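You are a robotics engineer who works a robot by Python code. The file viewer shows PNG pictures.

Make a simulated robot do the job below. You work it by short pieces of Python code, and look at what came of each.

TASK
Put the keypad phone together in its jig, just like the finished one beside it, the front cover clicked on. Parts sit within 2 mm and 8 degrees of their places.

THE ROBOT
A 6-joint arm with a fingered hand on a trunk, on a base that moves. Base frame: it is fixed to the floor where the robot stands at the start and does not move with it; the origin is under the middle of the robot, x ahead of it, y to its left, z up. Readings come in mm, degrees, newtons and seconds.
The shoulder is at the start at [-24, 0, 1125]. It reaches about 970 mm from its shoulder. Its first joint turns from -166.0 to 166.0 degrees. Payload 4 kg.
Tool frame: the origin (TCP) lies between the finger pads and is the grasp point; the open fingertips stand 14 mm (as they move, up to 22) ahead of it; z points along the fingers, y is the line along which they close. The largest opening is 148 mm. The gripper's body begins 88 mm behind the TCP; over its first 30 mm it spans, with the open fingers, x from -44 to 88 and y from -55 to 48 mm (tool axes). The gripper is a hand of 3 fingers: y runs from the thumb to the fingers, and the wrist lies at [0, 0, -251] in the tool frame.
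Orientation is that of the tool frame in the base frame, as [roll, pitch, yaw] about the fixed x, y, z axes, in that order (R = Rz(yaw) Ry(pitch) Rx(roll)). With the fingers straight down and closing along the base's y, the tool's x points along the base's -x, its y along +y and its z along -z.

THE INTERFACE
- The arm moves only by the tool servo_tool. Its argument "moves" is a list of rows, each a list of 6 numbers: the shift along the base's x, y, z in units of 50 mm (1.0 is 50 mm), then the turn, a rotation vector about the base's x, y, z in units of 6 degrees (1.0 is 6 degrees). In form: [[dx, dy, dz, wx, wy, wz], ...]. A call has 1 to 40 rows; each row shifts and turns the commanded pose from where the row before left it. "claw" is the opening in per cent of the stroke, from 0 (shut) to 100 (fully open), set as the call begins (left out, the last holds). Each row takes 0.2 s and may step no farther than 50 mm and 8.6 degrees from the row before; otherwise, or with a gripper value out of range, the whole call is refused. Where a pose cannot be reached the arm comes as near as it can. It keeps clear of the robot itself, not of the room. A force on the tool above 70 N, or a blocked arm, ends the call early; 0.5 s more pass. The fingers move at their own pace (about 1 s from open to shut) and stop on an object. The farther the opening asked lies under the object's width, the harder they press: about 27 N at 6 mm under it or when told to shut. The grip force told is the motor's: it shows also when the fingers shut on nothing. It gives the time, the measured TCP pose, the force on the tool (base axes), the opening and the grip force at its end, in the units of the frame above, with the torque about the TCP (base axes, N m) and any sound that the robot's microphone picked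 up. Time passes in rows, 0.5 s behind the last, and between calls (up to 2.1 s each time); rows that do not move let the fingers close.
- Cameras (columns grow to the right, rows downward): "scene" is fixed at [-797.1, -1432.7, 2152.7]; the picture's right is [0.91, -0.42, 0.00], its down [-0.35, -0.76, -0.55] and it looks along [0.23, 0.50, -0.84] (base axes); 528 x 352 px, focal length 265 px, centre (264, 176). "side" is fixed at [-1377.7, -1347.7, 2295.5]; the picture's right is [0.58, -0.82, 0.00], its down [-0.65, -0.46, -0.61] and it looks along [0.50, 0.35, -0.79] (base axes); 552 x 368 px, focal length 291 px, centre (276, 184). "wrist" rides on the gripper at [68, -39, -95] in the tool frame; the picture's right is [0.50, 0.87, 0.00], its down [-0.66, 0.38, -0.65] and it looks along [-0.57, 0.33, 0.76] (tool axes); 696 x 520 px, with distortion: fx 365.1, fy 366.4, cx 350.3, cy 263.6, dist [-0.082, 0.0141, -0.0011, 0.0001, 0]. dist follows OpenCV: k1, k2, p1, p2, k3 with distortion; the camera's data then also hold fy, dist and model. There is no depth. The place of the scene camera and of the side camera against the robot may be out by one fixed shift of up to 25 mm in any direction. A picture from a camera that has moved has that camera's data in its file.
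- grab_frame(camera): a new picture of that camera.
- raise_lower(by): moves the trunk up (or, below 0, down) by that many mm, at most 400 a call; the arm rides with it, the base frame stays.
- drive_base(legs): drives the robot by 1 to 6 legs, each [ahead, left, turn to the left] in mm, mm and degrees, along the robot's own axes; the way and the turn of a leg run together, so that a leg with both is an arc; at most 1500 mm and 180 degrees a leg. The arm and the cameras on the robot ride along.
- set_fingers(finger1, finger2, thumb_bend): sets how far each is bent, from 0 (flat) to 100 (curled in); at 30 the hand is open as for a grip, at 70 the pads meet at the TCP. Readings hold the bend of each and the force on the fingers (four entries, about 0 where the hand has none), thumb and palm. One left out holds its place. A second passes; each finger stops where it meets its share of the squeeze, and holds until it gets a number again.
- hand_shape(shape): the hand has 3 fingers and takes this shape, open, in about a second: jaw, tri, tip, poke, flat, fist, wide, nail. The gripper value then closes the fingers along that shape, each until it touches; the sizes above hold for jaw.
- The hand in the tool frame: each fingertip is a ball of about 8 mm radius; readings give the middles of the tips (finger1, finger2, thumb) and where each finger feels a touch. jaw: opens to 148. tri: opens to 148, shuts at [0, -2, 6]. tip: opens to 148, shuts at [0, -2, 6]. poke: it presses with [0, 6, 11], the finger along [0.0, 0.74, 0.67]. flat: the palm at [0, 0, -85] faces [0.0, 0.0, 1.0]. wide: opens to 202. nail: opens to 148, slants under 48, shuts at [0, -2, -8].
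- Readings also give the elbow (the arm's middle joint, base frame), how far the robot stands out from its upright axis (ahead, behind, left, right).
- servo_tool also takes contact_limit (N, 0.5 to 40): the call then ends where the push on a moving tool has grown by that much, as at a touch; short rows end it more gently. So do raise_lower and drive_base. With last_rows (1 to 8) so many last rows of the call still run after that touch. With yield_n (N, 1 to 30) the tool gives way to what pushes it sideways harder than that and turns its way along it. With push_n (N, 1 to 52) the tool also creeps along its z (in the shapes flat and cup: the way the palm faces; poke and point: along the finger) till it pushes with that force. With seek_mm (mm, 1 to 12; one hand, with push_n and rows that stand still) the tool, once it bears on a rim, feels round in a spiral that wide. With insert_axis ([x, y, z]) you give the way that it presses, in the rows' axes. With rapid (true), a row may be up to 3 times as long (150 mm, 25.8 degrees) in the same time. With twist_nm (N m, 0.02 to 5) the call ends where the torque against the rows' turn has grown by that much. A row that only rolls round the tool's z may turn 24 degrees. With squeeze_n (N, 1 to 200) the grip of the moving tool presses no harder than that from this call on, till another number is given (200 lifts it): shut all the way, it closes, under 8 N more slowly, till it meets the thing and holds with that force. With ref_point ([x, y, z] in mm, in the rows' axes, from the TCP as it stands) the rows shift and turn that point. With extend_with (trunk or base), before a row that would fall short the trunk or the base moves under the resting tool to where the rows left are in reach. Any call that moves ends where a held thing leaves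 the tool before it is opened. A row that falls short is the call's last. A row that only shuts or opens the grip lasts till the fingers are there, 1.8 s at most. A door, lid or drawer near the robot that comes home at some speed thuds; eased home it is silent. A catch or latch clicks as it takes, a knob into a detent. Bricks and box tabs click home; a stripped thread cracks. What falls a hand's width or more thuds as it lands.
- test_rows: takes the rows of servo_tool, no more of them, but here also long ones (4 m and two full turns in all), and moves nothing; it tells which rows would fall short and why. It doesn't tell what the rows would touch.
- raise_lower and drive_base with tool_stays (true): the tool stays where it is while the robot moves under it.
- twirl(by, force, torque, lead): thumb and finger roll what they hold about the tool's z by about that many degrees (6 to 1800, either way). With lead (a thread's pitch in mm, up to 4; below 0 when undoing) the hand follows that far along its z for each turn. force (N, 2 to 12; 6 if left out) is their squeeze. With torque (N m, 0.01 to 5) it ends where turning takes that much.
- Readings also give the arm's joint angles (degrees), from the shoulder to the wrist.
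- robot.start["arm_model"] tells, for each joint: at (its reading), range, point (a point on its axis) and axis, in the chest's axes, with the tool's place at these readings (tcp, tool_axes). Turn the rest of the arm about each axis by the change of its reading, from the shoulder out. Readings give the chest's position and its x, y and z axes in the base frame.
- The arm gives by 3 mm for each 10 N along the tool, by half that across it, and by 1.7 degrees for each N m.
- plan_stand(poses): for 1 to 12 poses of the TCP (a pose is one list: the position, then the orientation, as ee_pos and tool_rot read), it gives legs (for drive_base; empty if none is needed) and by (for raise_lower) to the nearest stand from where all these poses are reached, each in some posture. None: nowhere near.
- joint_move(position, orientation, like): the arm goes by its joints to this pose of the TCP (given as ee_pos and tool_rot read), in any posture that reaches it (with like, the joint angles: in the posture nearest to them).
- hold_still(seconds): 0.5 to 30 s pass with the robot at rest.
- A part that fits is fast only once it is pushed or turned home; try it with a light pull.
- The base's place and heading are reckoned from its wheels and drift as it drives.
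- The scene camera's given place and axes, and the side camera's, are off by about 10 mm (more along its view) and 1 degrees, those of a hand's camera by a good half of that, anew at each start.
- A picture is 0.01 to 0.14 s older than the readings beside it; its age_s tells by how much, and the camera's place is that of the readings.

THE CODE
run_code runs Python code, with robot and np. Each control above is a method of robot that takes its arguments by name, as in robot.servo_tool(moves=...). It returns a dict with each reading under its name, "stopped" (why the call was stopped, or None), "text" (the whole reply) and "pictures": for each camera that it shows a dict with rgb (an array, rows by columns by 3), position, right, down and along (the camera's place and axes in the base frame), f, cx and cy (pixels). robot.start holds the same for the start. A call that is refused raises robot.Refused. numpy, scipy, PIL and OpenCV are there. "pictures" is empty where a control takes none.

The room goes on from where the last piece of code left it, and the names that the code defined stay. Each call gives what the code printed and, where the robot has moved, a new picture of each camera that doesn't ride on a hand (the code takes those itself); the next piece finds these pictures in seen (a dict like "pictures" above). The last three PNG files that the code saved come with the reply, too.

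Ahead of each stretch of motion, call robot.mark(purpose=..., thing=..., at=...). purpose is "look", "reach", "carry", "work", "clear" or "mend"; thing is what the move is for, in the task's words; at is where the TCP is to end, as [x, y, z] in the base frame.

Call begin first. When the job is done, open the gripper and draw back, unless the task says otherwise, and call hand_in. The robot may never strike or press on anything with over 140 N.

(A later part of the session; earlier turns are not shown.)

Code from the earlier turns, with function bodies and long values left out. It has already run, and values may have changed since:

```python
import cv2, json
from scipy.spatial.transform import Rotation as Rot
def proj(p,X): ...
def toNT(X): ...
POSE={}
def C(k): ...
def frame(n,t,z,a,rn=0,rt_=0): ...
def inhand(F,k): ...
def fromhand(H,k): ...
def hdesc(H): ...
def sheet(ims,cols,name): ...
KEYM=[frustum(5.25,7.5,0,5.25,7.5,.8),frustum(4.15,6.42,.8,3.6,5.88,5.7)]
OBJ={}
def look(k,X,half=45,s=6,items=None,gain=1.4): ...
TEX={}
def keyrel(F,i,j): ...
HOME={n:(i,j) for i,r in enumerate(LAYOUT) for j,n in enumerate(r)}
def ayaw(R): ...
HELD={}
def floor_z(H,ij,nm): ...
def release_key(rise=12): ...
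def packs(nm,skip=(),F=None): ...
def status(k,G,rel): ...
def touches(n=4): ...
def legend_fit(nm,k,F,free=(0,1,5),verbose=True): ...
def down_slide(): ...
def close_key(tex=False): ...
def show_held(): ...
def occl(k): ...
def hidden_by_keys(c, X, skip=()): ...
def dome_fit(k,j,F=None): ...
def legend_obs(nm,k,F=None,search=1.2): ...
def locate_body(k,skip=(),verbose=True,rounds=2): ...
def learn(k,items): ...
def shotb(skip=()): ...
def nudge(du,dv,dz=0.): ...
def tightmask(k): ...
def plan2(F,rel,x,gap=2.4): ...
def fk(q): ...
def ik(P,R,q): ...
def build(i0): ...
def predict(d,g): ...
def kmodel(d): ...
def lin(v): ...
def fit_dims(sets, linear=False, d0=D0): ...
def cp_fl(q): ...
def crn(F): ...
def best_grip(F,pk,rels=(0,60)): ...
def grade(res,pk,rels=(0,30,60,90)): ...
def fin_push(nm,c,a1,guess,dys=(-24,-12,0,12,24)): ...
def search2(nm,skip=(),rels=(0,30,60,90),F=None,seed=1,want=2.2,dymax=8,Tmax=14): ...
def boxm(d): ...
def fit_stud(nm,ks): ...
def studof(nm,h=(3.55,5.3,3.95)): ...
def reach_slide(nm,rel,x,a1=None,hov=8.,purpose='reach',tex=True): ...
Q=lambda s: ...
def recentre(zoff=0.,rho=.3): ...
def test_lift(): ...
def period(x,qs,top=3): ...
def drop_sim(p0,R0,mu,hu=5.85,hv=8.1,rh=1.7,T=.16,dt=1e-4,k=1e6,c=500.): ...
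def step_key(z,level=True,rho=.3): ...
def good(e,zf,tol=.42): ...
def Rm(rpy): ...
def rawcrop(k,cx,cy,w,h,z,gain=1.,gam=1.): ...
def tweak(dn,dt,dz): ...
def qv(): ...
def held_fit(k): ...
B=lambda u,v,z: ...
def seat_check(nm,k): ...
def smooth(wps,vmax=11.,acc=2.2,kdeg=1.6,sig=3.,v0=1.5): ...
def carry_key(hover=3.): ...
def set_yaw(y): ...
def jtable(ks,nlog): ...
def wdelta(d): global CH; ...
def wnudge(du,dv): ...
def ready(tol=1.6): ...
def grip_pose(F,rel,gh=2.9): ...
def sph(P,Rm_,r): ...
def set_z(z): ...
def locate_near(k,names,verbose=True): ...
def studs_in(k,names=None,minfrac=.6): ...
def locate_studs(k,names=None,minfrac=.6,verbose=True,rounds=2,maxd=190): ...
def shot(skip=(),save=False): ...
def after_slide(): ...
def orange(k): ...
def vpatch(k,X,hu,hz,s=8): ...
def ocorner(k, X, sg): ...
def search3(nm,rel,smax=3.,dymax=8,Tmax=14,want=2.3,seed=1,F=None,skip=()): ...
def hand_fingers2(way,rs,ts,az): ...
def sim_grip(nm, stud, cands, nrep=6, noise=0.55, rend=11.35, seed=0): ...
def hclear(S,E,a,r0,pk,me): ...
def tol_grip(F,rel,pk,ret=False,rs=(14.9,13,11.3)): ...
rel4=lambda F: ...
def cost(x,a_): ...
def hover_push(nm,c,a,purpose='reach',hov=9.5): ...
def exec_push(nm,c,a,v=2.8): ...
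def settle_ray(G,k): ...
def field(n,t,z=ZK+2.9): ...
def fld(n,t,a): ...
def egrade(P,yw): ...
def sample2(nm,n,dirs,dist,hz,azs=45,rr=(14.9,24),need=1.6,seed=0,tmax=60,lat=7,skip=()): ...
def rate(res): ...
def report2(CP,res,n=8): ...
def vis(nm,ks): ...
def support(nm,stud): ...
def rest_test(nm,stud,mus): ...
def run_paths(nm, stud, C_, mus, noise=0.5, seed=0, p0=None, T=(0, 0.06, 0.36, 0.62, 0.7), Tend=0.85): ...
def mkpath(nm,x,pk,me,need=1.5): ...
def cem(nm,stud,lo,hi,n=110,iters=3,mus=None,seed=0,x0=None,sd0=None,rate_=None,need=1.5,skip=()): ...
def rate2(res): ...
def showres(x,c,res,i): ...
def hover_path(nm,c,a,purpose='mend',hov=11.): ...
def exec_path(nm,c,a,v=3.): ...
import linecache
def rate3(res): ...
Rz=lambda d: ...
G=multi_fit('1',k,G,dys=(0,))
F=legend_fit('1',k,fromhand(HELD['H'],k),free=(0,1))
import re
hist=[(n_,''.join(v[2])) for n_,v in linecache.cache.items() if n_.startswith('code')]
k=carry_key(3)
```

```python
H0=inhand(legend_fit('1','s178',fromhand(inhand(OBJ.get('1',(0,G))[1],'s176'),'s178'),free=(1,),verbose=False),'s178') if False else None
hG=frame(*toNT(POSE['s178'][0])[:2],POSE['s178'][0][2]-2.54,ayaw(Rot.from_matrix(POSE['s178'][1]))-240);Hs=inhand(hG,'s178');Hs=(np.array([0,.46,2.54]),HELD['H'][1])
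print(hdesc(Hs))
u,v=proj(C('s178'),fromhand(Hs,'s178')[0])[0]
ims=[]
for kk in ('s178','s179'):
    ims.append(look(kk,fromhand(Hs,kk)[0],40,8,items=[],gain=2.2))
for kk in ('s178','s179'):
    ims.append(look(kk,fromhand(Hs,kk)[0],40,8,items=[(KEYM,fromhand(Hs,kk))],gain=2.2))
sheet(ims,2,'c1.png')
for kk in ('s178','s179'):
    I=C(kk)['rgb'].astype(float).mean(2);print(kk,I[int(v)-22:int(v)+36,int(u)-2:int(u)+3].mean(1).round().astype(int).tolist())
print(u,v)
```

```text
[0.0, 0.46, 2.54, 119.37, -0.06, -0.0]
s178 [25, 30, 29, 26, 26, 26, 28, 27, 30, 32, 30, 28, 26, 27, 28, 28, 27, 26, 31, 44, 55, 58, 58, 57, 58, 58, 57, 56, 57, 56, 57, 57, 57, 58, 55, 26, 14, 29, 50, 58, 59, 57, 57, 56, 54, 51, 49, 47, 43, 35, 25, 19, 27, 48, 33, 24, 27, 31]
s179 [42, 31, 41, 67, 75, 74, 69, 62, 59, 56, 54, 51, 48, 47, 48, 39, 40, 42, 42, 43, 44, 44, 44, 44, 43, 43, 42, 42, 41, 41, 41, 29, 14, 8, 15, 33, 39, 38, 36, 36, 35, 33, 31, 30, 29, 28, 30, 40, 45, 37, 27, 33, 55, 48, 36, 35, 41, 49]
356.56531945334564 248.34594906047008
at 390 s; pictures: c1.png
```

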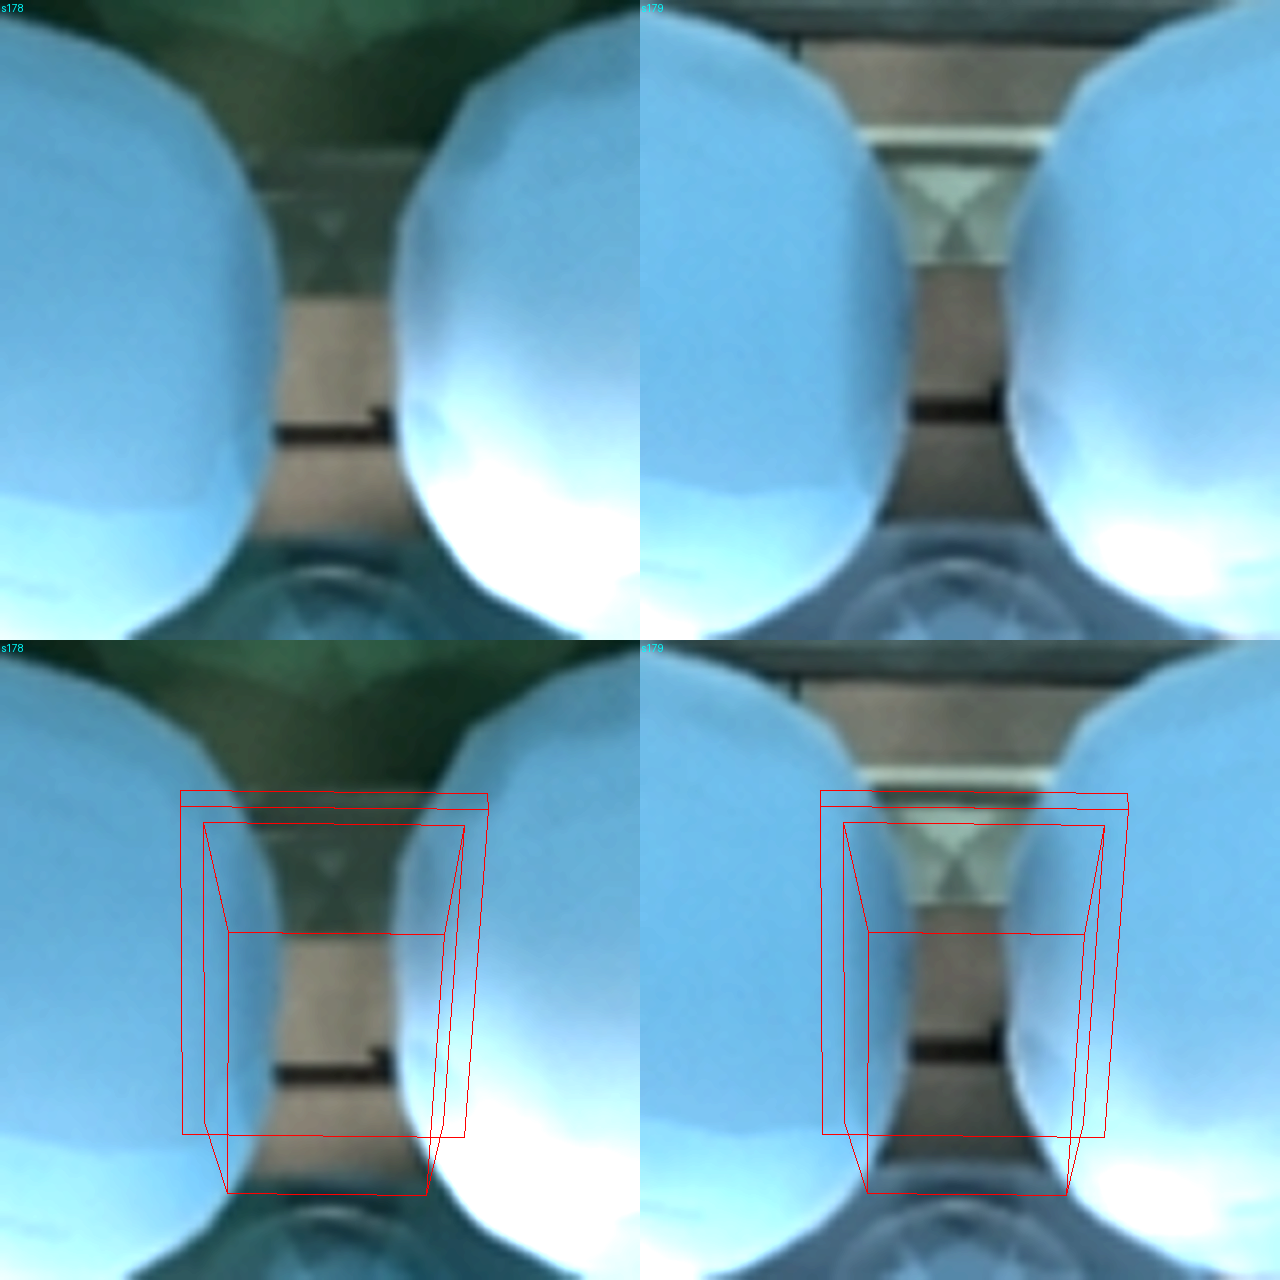

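```python
def fit1(k,H):
    G=legend_fit('1',k,fromhand(H,k),free=(1,),verbose=False);h=inhand(G,k)[0];d=h-H[0];al=d[0]*.866-d[1]*.5
    return al,G
Hs=(np.array([.10,-.43,3.26]),HELD['H'][1]);al,G=fit1('s179',Hs);print('along correction',al)
HELD['H']=inhand(G,'s179');HELD['kl']='s179';print(hdesc(HELD['H']),qv(),keyrel(G,*HOME['1']).round(2),floor_z(HELD['H'],HOME['1'],'1'))
sheet([look('s179',G[0],40,8,items=[],gain=2.2),look('s179',G[0],40,8,items=[(KEYM,G)],gain=2.2)],2,'c1.png')
```

```text
along correction -0.05574591905001916
[0.05, -0.4, 3.26, 119.37, -0.06, -0.0] (np.float64(0.25), np.float64(3.05)) [-0.6 -0.2  6.   0.1 -0.1 -0. ] 2.8999999999999995
at 390 s; pictures: c1.png
```

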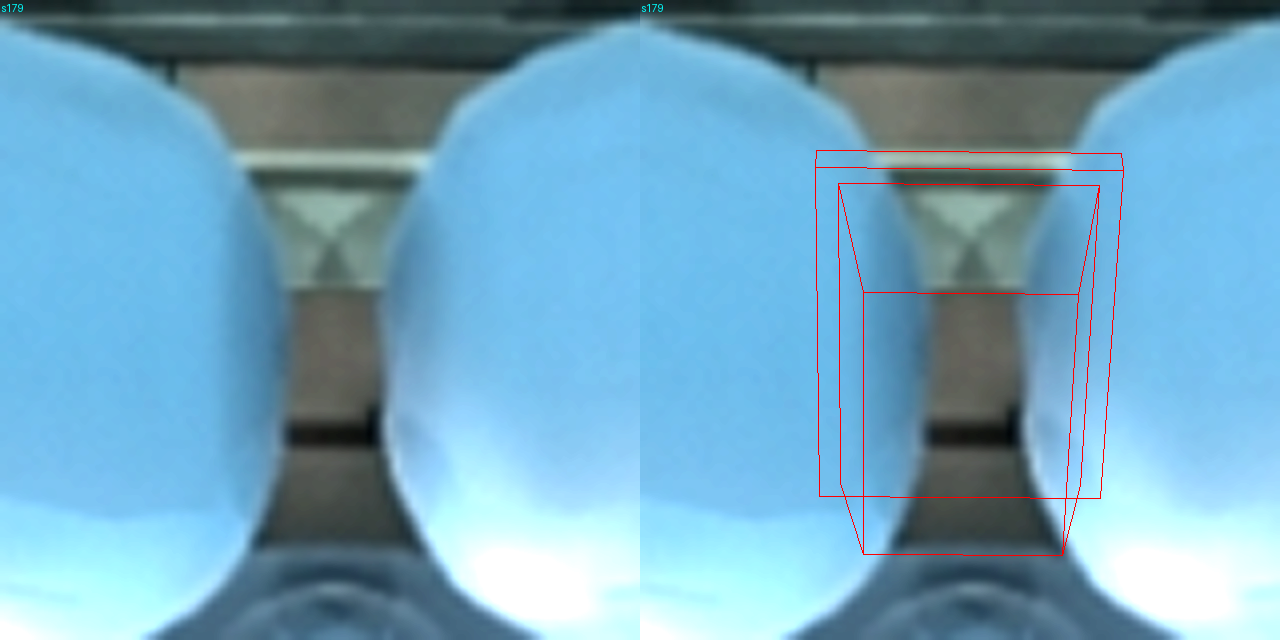

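```python
held_fit0=held_fit
def held_fit1(k):
    H=HELD['H'];al,G=fit1(k,H)
    if al>.12: H=(H[0]+[0,0,al/.86],H[1]);print('sag',round(al/.86,2));al,G=fit1(k,H)
    HELD['H']=inhand(G,k);HELD['kl']=k;e=keyrel(G,*HOME['1']);HELD['e']=e;print('key vs pocket',e.round(2).tolist(),hdesc(HELD['H']),qv())
    sheet([look(k,G[0],40,8,items=[],gain=2.2),look(k,G[0],40,8,items=[(KEYM,G)],gain=2.2)],2,'c1.png');return G,e
held_fit=held_fit1
F,e=step_key(2.9)
```

```text
delta [ 0.6 -0.  -2.7]
t 390.6  ee [489.4 182.6 886.8] F [-0.5, 0.1, -0.3] gap 6.7 ff [1.3, 1.5, 1.4] tips [[9.4, 4.8, -8.3], [-9.8, 4.2, -7.5], [-0.2, -12.1, -8.4]] touch [[7.3, 0.0, -0.7], [-5.9, 1.8, -1.6], [3.6, -6.8, 0.4]] j6 41.0 
body loc s180 [490.14, 180.5, 886.23] moved [-0.41, -0.85, -0.7] rot [0.07, 0.05, 0.07] sd [0.07, 0.07, 0.09] J42:0.1 TORCH:0.1 8:0.1 5:0.1 #:0.1 gL:1.1 gR:0.3
resid [-0.72 -1.11  0.46]
key vs pocket [-0.65, -0.88, 2.29, 0.15, 0.01, -0.02] [0.06, -0.41, 3.26, 119.37, -0.06, -0.0] (np.float64(0.26), np.float64(3.06))
at 391 s; pictures: scene, side, c1.png
```

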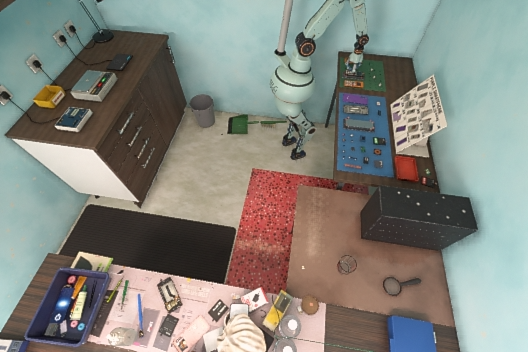

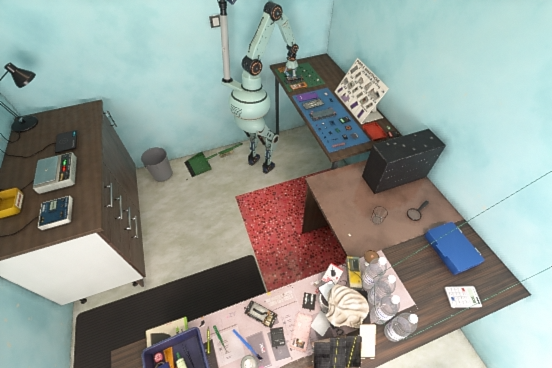

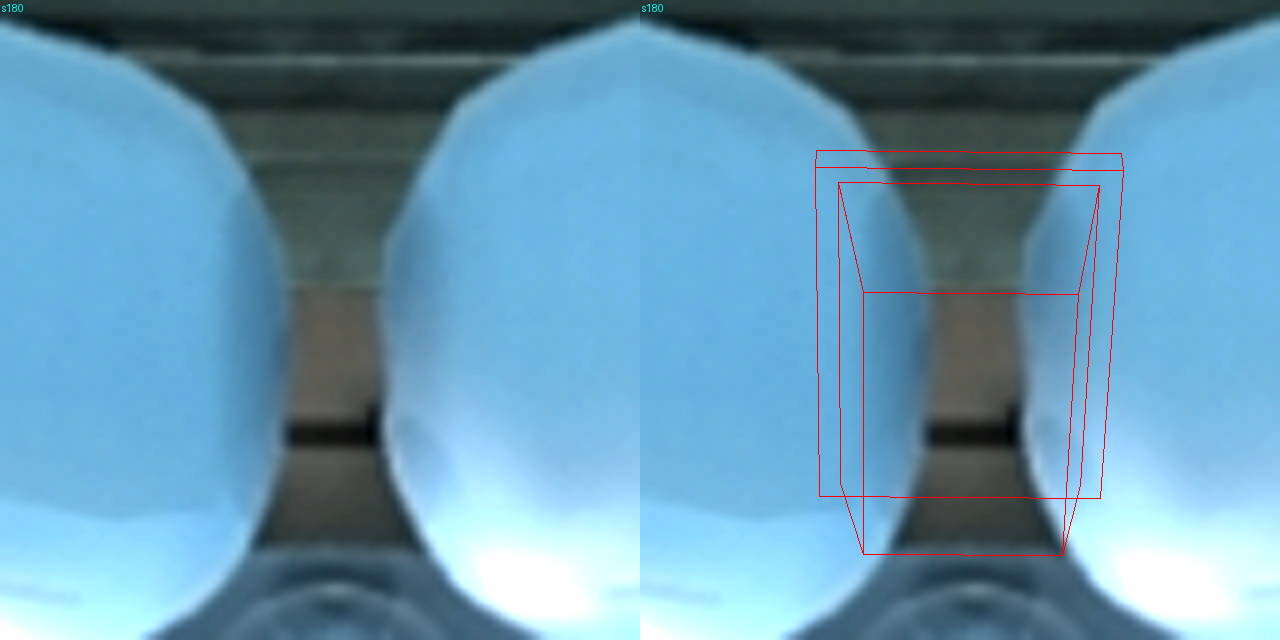

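```python
F,e=step_key(2.6)
if good(e,2.2):
    release_key();HELD.pop('r0',None);held_fit=held_fit0
```

```text
delta [ 0.5  0.6 -0.1]
t 391.1  ee [489.3 182.6 886.9] F [0.0, 0.9, 0.6] gap 6.7 ff [1.2, 1.7, 1.3] tips [[9.4, 4.8, -8.3], [-9.8, 4.2, -7.5], [-0.2, -12.1, -8.4]] touch [[6.3, 0.3, -1.5], [-6.2, 2.6, -1.1], [2.4, -6.9, 0.4]] j6 41.1 
body loc s181 [490.11, 180.44, 886.29] moved [-0.44, -0.89, -0.79] rot [0.08, 0.04, 0.08] sd [0.07, 0.07, 0.09] J42:0.1 TORCH:0.0 8:0.1 5:0.1 #:0.2 gL:1.1 gR:0.3
resid [-0.99 -1.52  0.55]
key vs pocket [-0.69, -0.93, 2.35, 0.13, 0.01, -0.04] [0.06, -0.41, 3.26, 119.37, -0.06, -0.0] (np.float64(0.26), np.float64(3.06))
at 391 s; pictures: scene, side, c1.png
```

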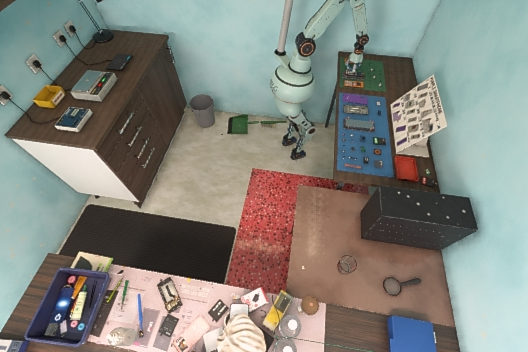

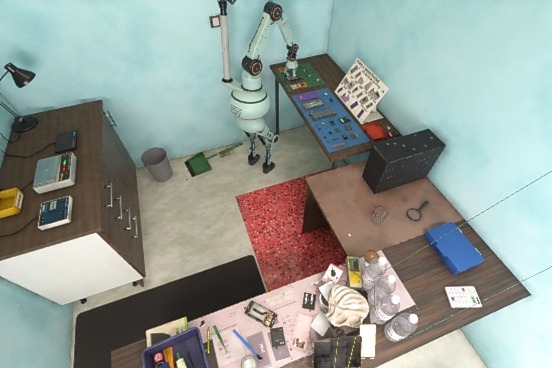

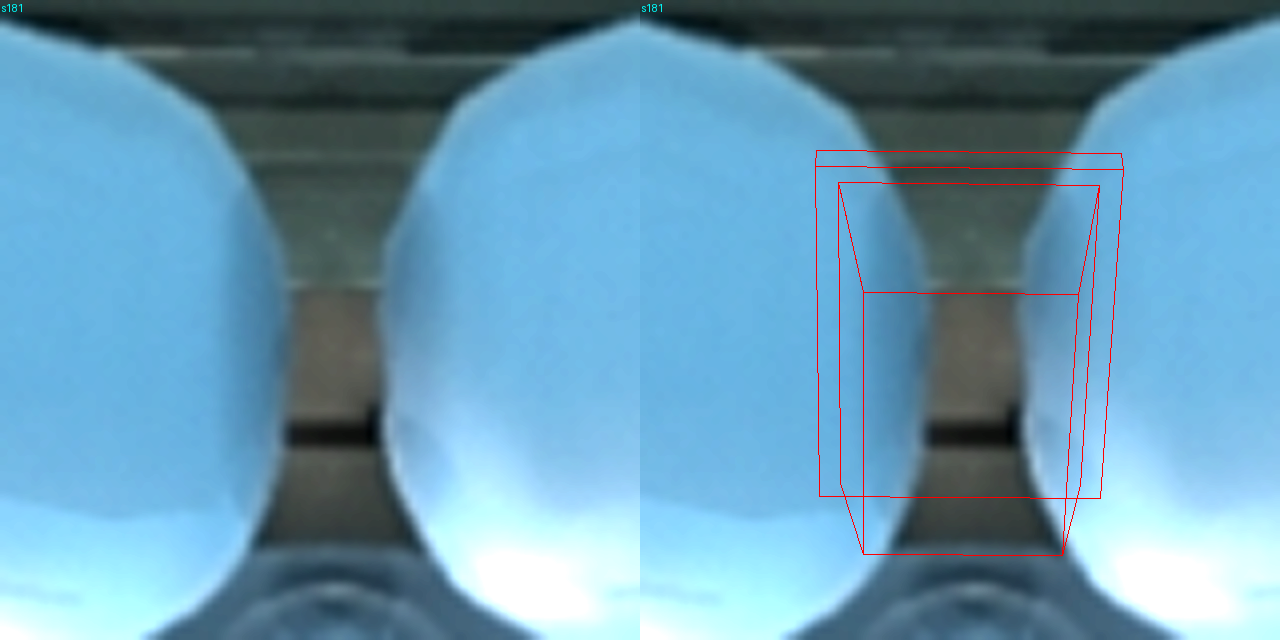

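```python
F,e=step_key(2.8,rho=.5)
if good(e,2.0):
    release_key();HELD.pop('r0',None);held_fit=held_fit0
```

```text
delta [0.4 0.6 0.3]
t 391.6  ee [489.3 182.6 887.1] F [0.0, -0.1, 0.6] gap 6.4 ff [1.7, 1.6, 1.7] tips [[9.4, 4.8, -8.3], [-9.8, 4.2, -7.5], [-0.5, -11.2, -8.0]] touch [[6.9, -0.4, -1.5], [-4.5, 5.1, -0.3], [3.1, -6.0, -0.2]] j6 41.1 
body loc s182 [490.08, 180.45, 886.44] moved [-0.43, -0.83, -0.75] rot [0.05, 0.07, 0.08] sd [0.09, 0.07, 0.1] J42:0.2 8:0.1 5:0.1 #:0.1 gL:1.2 gR:0.3
resid [-1.14 -1.71  0.23]
key vs pocket [-0.71, -1.15, 2.5, 0.13, -0.03, -0.04] [-0.13, -0.3, 3.26, 119.37, -0.06, -0.0] (np.float64(0.04), np.float64(2.84))
at 392 s; pictures: scene, side, c1.png
```

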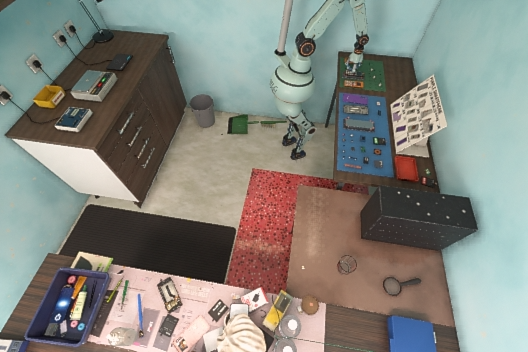

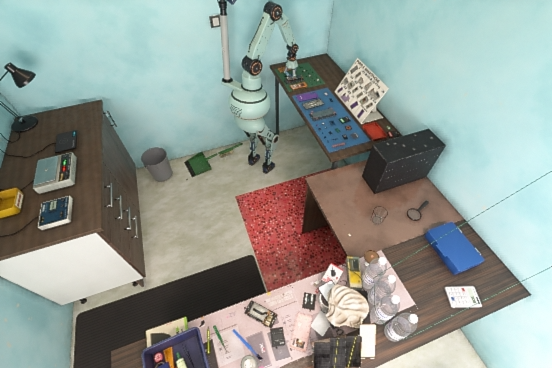

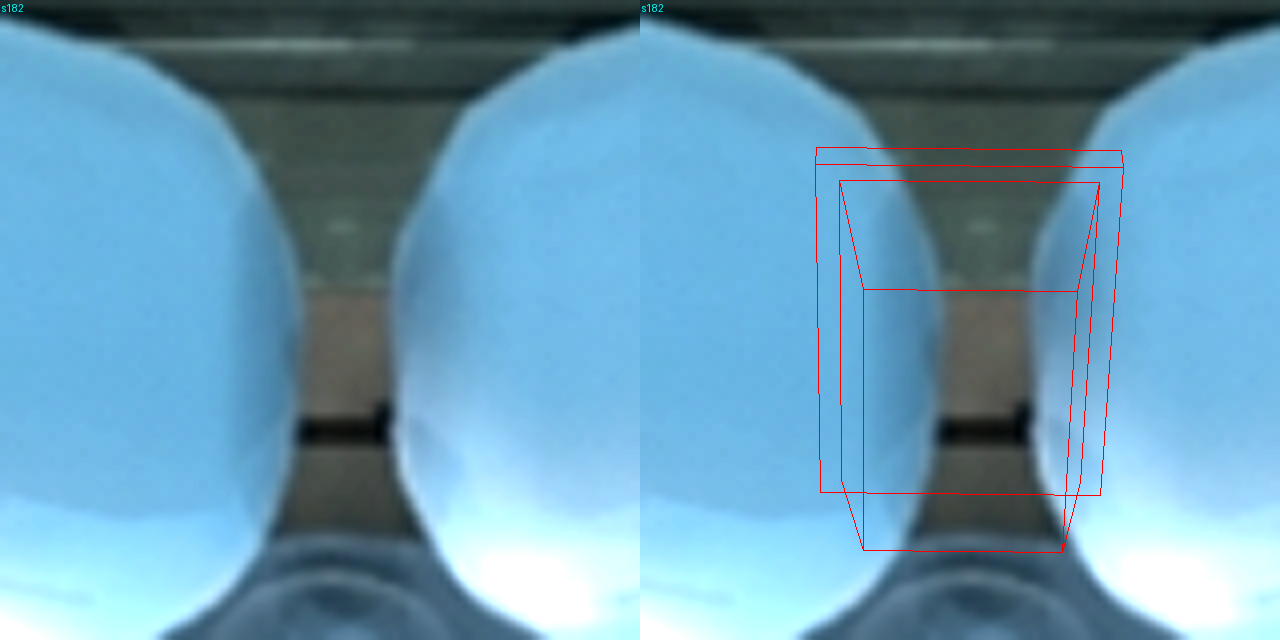

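```python
H=HELD['H'];HELD['H']=(H[0]+.45*np.array([.5,.866,0]),H[1]);print(keyrel(fromhand(HELD['H'],'s182'),*HOME['1']).round(2))
F,e=nudge(0,.6,.2)
```

```text
[-0.3 -1.1  2.5  0.1 -0.  -0. ]
t 392.2  ee [489.  183.8 887.8] F [-0.3, 0.4, 0.9] gap 6.0 ff [1.4, 1.2, 1.3] tips [[9.4, 4.8, -8.3], [-10.9, 4.9, -6.8], [-0.5, -11.2, -8.0]] touch [[5.7, 1.4, -0.9], [-5.5, 5.3, 0.6], [2.9, -7.0, 0.1]] j6 41.5 
body loc s183 [489.8, 181.98, 887.61] moved [-0.36, -0.94, -0.63] rot [0.05, -0.05, 0.03] sd [0.08, 0.07, 0.09] J42:0.1 TORCH:0.1 8:0.0 #:0.2 gL:1.0 gR:0.2
resid [-1.22 -0.64  1.03]
key vs pocket [-0.57, 0.4, 3.67, 0.1, -0.16, -0.05] [0.12, 0.08, 3.26, 119.37, -0.06, -0.0] (np.float64(0.06), np.float64(2.86))
at 392 s; pictures: scene, side, c1.png
```

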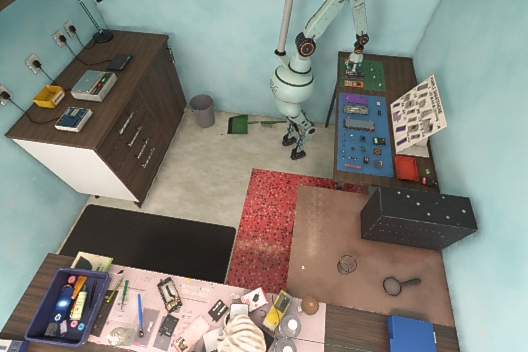

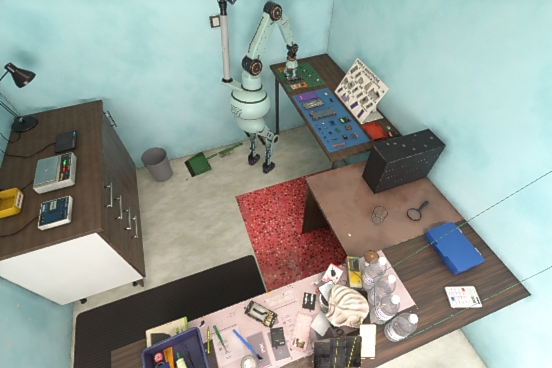

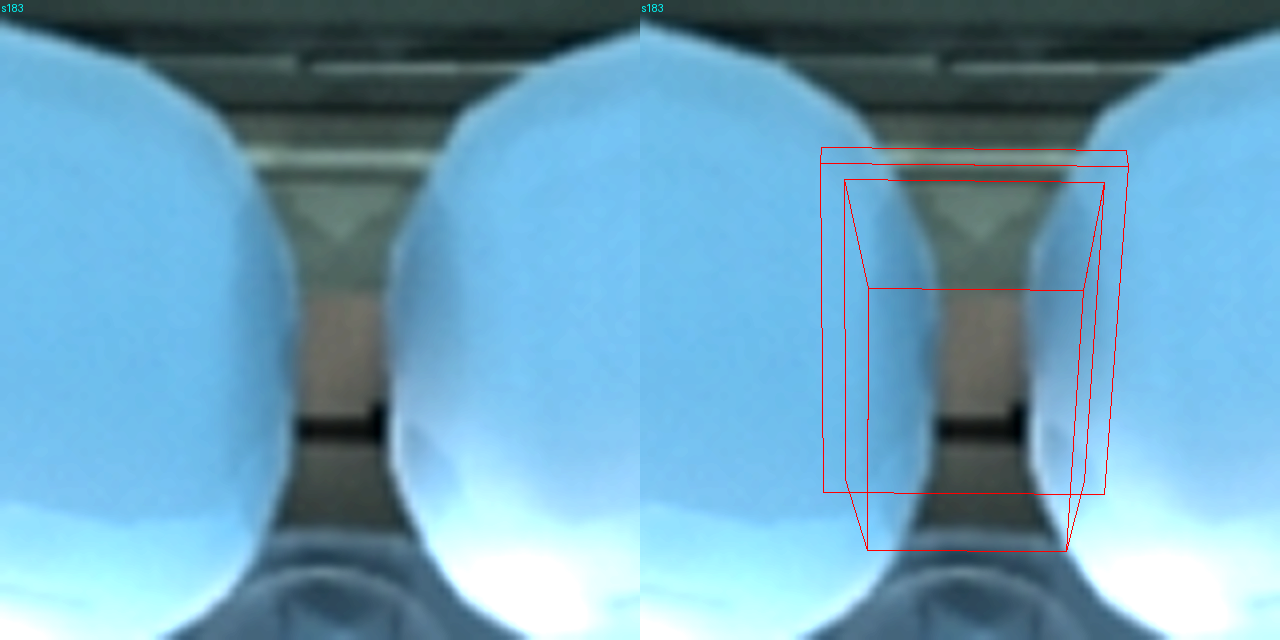

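```python
H=HELD['H'];HELD['H']=(H[0]-.12*np.array([.5,.866,0]),H[1])
F,e=nudge(.65,-.1,-1.0)
```

```text
t 392.8  ee [490.8 182.7 886.8] F [-0.7, -0.5, 1.6] gap 6.1 ff [1.0, 2.7, 1.8] tips [[9.4, 4.8, -8.3], [-10.4, 4.6, -7.4], [-0.5, -11.2, -8.0]] touch [[5.8, 0.9, -1.5], [-7.0, 7.1, 0.0], [3.7, -6.5, 0.5]] j6 41.4 
body loc s184 [491.08, 182.2, 886.35] moved [-0.43, -0.93, -0.73] rot [0.06, 0.0, 0.06] sd [0.07, 0.06, 0.09] J42:0.1 TORCH:0.1 8:0.1 5:0.1 #:0.1 0:0.0 gL:0.6 gR:0.3
resid [-0.38 -0.13  0.62]
key vs pocket [0.59, 0.67, 2.41, 0.15, -0.12, 0.01] [0.08, -0.04, 3.26, 119.37, -0.06, -0.0] (np.float64(0.09), np.float64(2.9))
at 393 s; pictures: scene, side, c1.png
```

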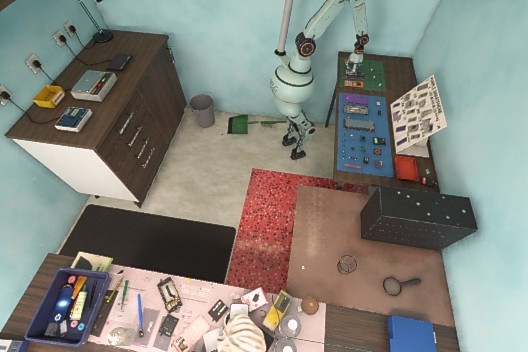

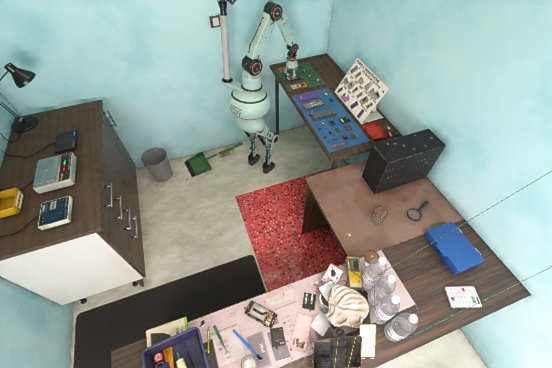

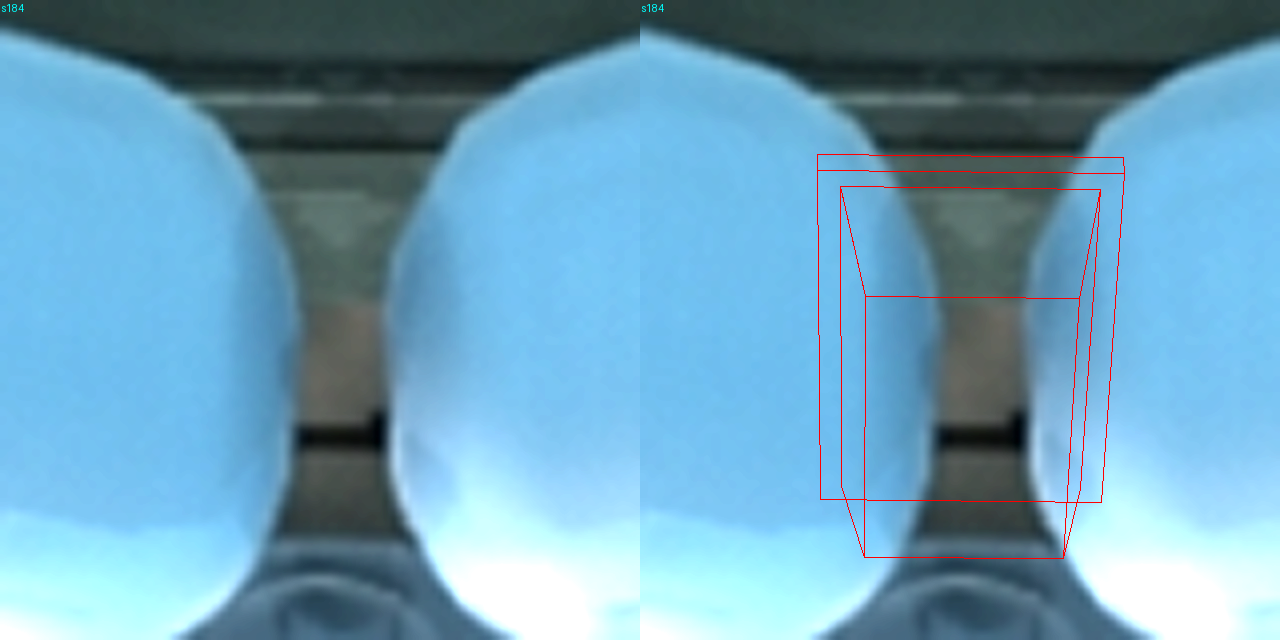

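```python
F,e=nudge(-.55,-.65,.1)
print(good(e,2.0,.45))
```

```text
t 393.1  ee [489.9 181.8 885.7] F [0.3, 0.2, 2.6] gap 6.2 ff [1.3, 4.1, 2.2] tips [[9.4, 4.8, -8.3], [-9.7, 4.9, -8.1], [-0.5, -11.2, -8.0]] touch [[5.8, -0.4, -1.3], [-8.8, 5.0, 0.5], [3.2, -6.0, 1.1]] j6 41.2 
body loc s185 [491.11, 181.38, 886.08] moved [-0.32, -0.79, -0.5] rot [-0.0, -0.01, 0.05] sd [0.07, 0.06, 0.08] J32:0.4 J42:0.0 TORCH:0.1 8:0.1 5:0.1 #:0.1 0:0.1 gL:0.5 gR:0.3
resid [ 0.35 -0.09  0.13]
sag 0.23
key vs pocket [0.63, -0.13, 1.9, 0.13, -0.09, -0.04] [0.09, -0.04, 3.49, 119.37, -0.06, -0.0] (np.float64(0.1), np.float64(3.11))
False
at 393 s; pictures: scene, side, c1.png
```

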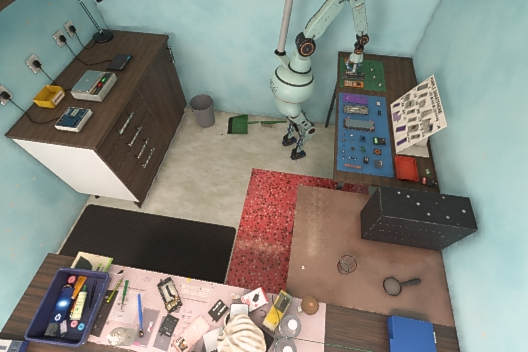

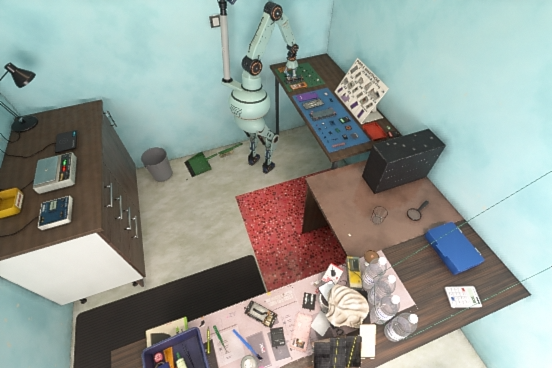

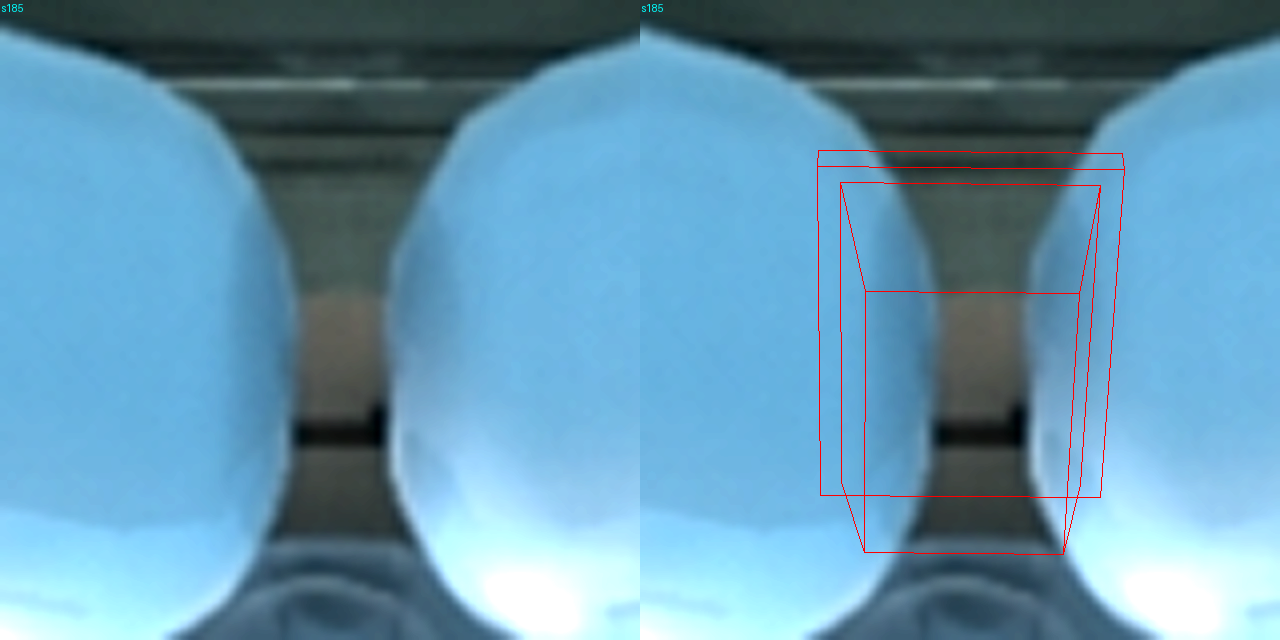

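```python
F,e=nudge(-.6,.1,.35)
if good(e,1.8,.45):
    release_key();HELD.pop('r0',None);held_fit=held_fit0
```

```text
t 393.5  ee [489.9 181.7 885.9] F [-1.6, 0.3, 0.2] gap 6.2 ff [0.9, 1.9, 1.7] tips [[9.4, 4.8, -8.3], [-9.7, 4.9, -8.1], [-0.5, -11.2, -8.0]] touch [[7.2, 0.0, -0.9], [-5.5, 3.9, 0.4], [3.1, -5.3, 0.2]] j6 41.3 
body loc s186 [491.11, 181.38, 886.19] moved [-0.35, -0.85, -0.6] rot [0.02, -0.01, 0.05] sd [0.09, 0.07, 0.1] J32:0.4 J42:0.0 8:0.2 5:0.2 #:0.1 gL:0.6 gR:0.3
resid [ 0.84 -0.03 -0.32]
key vs pocket [0.63, -0.18, 2.02, 0.11, -0.09, -0.02] [0.06, -0.03, 3.49, 119.37, -0.06, -0.0] (np.float64(0.06), np.float64(3.07))
at 394 s; pictures: scene, side, c1.png
```

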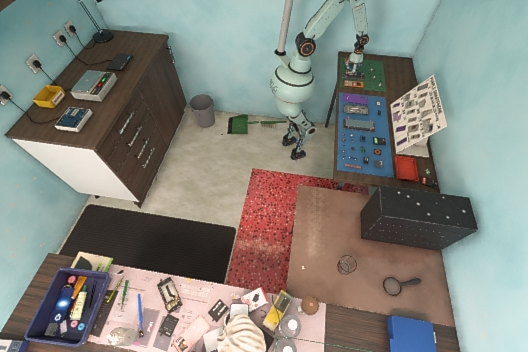

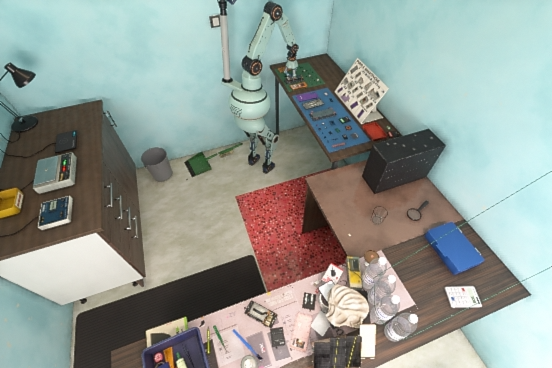

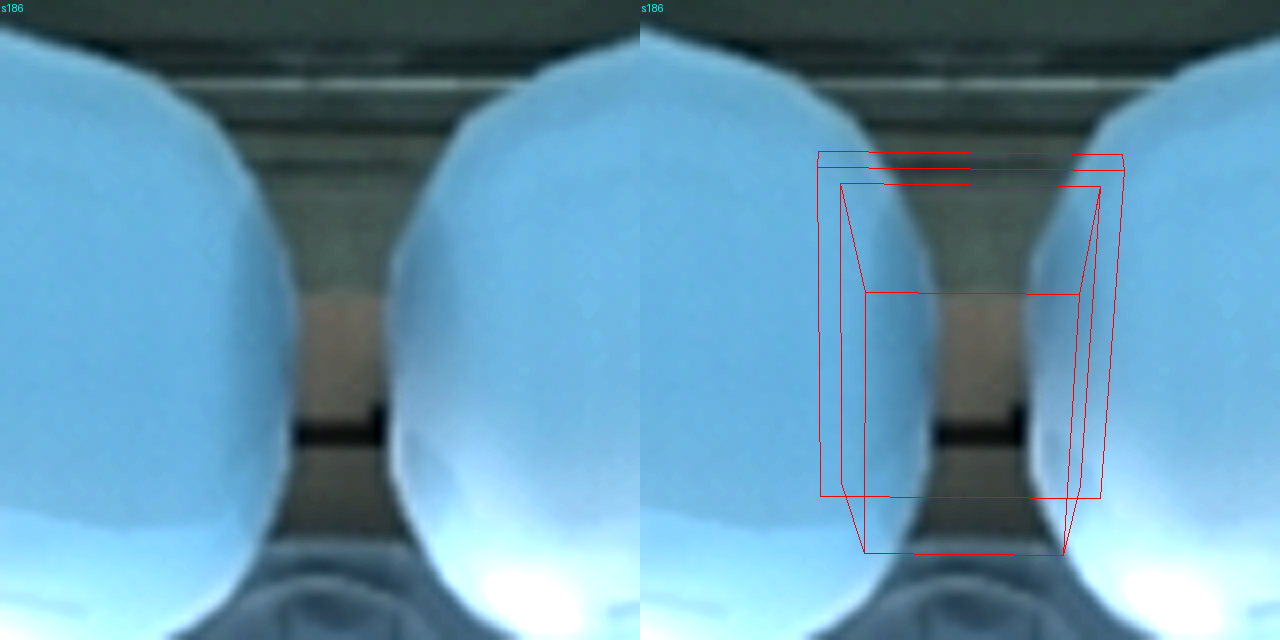

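```python
def scan1(k,H):
    T,Vd=TEX['1'];c=C(k);im=cv2.GaussianBlur(c['rgb'].astype(np.float32).mean(2),(0,0),.4);F=fromhand(H,k)
    fm=tightmask(k)
    # fixed pixel set: key top pixels near the stroke, not finger-coloured
    rgb=c['rgb'].astype(float);u,v=proj(c,F[0]+F[1]@[0,0,5.7])[0];out=[]
    U,V=np.meshgrid(np.arange(int(u)-8,int(u)+10),np.arange(int(v)-7,int(v)+5));ok=(rgb[V,U,2]<rgb[V,U,0]+6)
    print(np.where(ok,im[V,U],0).round().astype(int));print(U[0],V[:,0])
    # where the model puts the flag tip
    g1=np.arange(-36,37)/10;g2=np.arange(-59,60)/10;row=T[:,59+10];print(np.round(row[30:],2))
    for x in (0,1,1.5,2): print(x,proj(c,F[0]+F[1]@[x,1.0,5.7])[0])
scan1('s186',HELD['H']);scan1('s178',(np.array([0,.46,2.54]),HELD['H'][1]))
```

```text
[[ 0  0  0  0  0  0 40 40 41 40 40 39 39 37 36  0  0  0]
 [ 0  0  0  0  0  0 40 40 41 40 40 39 37 36 35 35  0  0]
 [ 0  0  0  0  0  0 39 40 40 38 38 37 37 36 34 33  0  0]
 [ 0  0  0  0  0  0 38 39 39 38 38 36 35 35 32  0  0  0]
 [ 0  0  0  0  0  0 37 39 38 38 37 36 35 32 24  0  0  0]
 [ 0  0  0  0  0  0 35 37 37 36 35 35 33 30 16  0  0  0]
 [ 0  0  0  0  0  0 24 26 26 25 25 24 24 21 11  0  0  0]
 [ 0  0  0  0  0  0 11 13 13 13 12 11 11 11  7  0  0  0]
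 [ 0  0  0  0  0  0  7  8  7  7  7  7  6  6  4  0  0  0]
 [ 0  0  0  0  0  0 13 14 14 13 14 13 12 12 11  0  0  0]
 [ 0  0  0  0  0  0 28 31 30 29 29 28 28 27 27  0  0  0]
 [ 0  0  0  0  0  0 30 33 33 32 32 31 31 31 29  0  0  0]]
[347 348 349 350 351 352 353 354 355 356 357 358 359 360 361 362 363 364] [251 252 253 254 255 256 257 258 259 260 261 262]
[0.  0.  0.  0.  0.  0.  0.  0.  0.  0.  0.  0.  0.  0.  0.  0.  0.  0.1
 0.2 0.3 0.3 0.3 0.3 0.3 0.3 0.2 0.2 0.1 0.1 0.  0.  0.  0.  0.  0.1 0.1
 0.1 0.  0.  0.  0.  0.  0. ]
0 [355.6 255.3]
1 [359.2 255.4]
1.5 [361.  255.4]
2 [362.8 255.4]
[[ 0  0  0  0 63 61 60 57 56 55 55 53 52 53 56 57 61  0]
 [ 0  0  0 62 61 61 60 57 55 56 54 53 53 54 56 58 60  0]
 [ 0  0  0 62 60 61 60 58 56 55 54 53 52 53 56 57 59  0]
 [ 0  0  0 61 60 61 60 59 56 55 55 52 52 53 55 56 58  0]
 [ 0  0  0 61 60 60 60 59 57 55 55 53 52 52 47 45 50  0]
 [ 0  0  0 60 59 59 61 59 57 56 55 54 53 49 33 24  0  0]
 [ 0  0  0 54 54 55 56 55 54 53 52 50 51 49 36 18  0  0]
 [ 0  0  0 29 27 28 28 27 27 27 25 25 26 25 21 15  0  0]
 [ 0  0  0  0 16 16 16 16 16 15 14 16 14 13 16 15  0  0]
 [ 0  0  0 30 28 29 29 29 30 30 30 29 29 28 30 30 32  0]
 [ 0  0  0 49 48 49 49 49 50 50 49 48 48 49 50 50 51  0]
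 [ 0  0  0 57 58 59 57 57 59 59 58 56 56 57 57 58 58  0]]
[348 349 350 351 352 353 354 355 356 357 358 359 360 361 362 363 364 365] [254 255 256 257 258 259 260 261 262 263 264 265]
[0.  0.  0.  0.  0.  0.  0.  0.  0.  0.  0.  0.  0.  0.  0.  0.  0.  0.1
 0.2 0.3 0.3 0.3 0.3 0.3 0.3 0.2 0.2 0.1 0.1 0.  0.  0.  0.  0.  0.1 0.1
 0.1 0.  0.  0.  0.  0.  0. ]
0 [357.  258.4]
1 [360.7 258.4]
1.5 [362.5 258.4]
2 [364.3 258.4]
at 394 s; pictures: none, as the robot has not moved
```

```python
F,e=nudge(-.5,0,0)
if good(e,1.8,.45):
    release_key();HELD.pop('r0',None);held_fit=held_fit0
```

```text
t 394.0  ee [488.5 182.6 886.9] F [-0.4, -1.0, 0.5] gap 6.7 ff [0.1, 0.6, 0.0] tips [[7.9, 5.3, -8.6], [-9.2, 4.8, -8.7], [0.1, -10.3, -8.9]] touch [None, [-4.3, 1.6, -1.5], None] j6 41.4 
body loc s187 [489.7, 181.92, 886.34] moved [-0.36, -0.85, -0.38] rot [-0.01, -0.0, 0.01] sd [0.08, 0.07, 0.09] J42:0.2 TORCH:0.1 8:0.2 #:0.1 gL:0.3 gR:0.3
resid [ 0.05  0.56 -0.07]
key vs pocket [-0.78, 0.34, 2.17, 0.18, -0.14, -0.07] [0.06, -0.03, 3.49, 119.37, -0.06, -0.0] (np.float64(0.06), np.float64(3.07))
at 394 s; pictures: scene, side, c1.png
```

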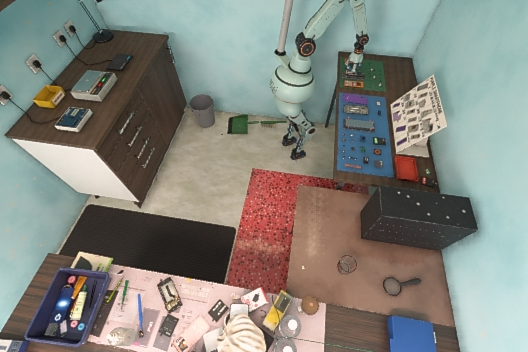

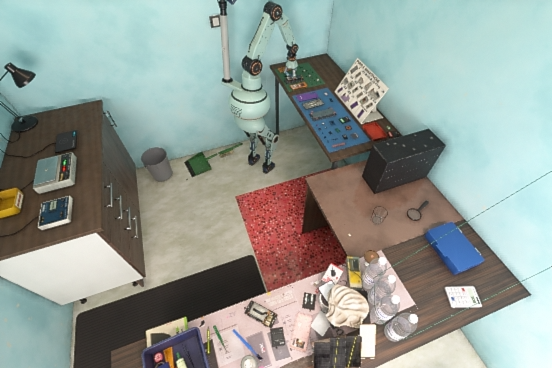

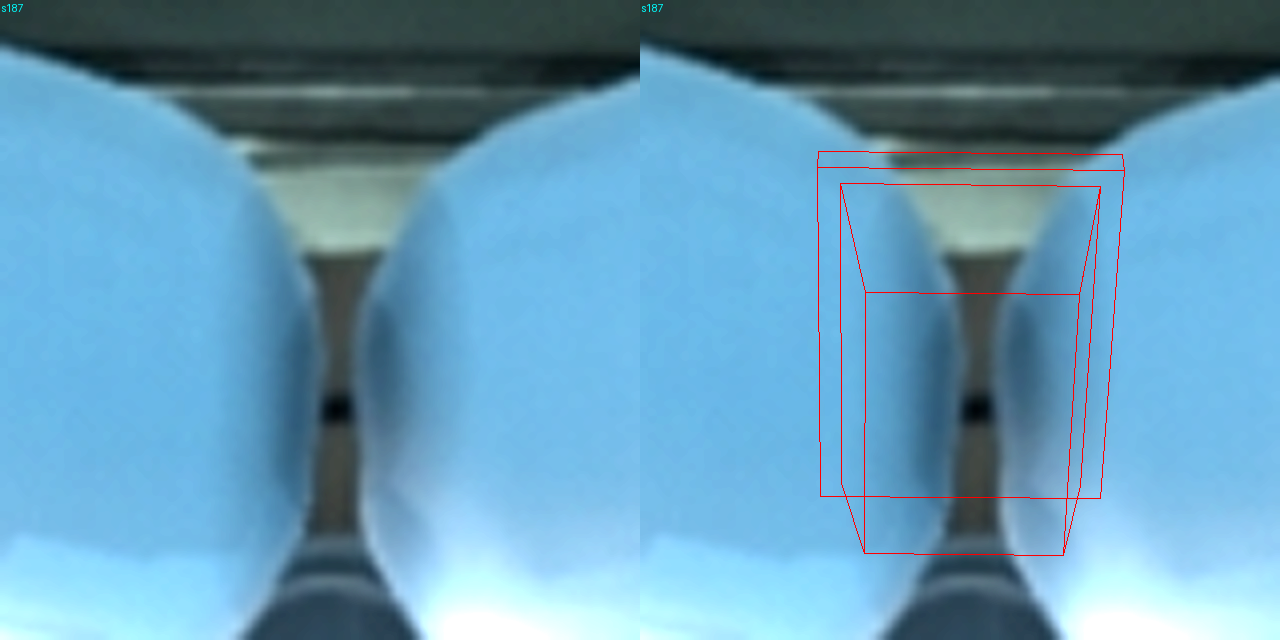

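```python
release_key();HELD.pop('r0',None);held_fit=held_fit0
```

```text
t 395.0  ee [488.6 182.9 886.8] F [-0.23, -0.2, 0.15] gap 10.4 ff [0.0, 0.1, 0.0] tips [[11.0, 6.7, -7.6], [-11.9, 7.5, -8.2], [0.1, -12.9, -8.3]] touch None j6 41.4 
t 395.8  ee [490.  182.8 897.9] F [-0.6, -0.6, -0.5] gap 10.8 ff [0.0, 0.1, 0.1] tips [[12.1, 7.2, -7.6], [-11.9, 7.5, -8.2], [0.1, -12.9, -8.3]] touch None j6 41.6 
body loc s188 [490.81, 182.1, 897.8] moved [-0.32, -0.93, -0.6] rot [-0.02, 0.01, 0.05] sd [0.11, 0.09, 0.11] J32:0.3 J42:0.0 2:1.2 #:0.1 gL:0.3 gR:0.4
resid [ 1.06  0.69 -0.57]
SEAT 1 [0.38, 0.65, 0.64, -0.27, -0.31, 1.4] flat fit [0.44, 0.54, 0.45, 0.65]
at 396 s; pictures: scene, side, c2.png
```

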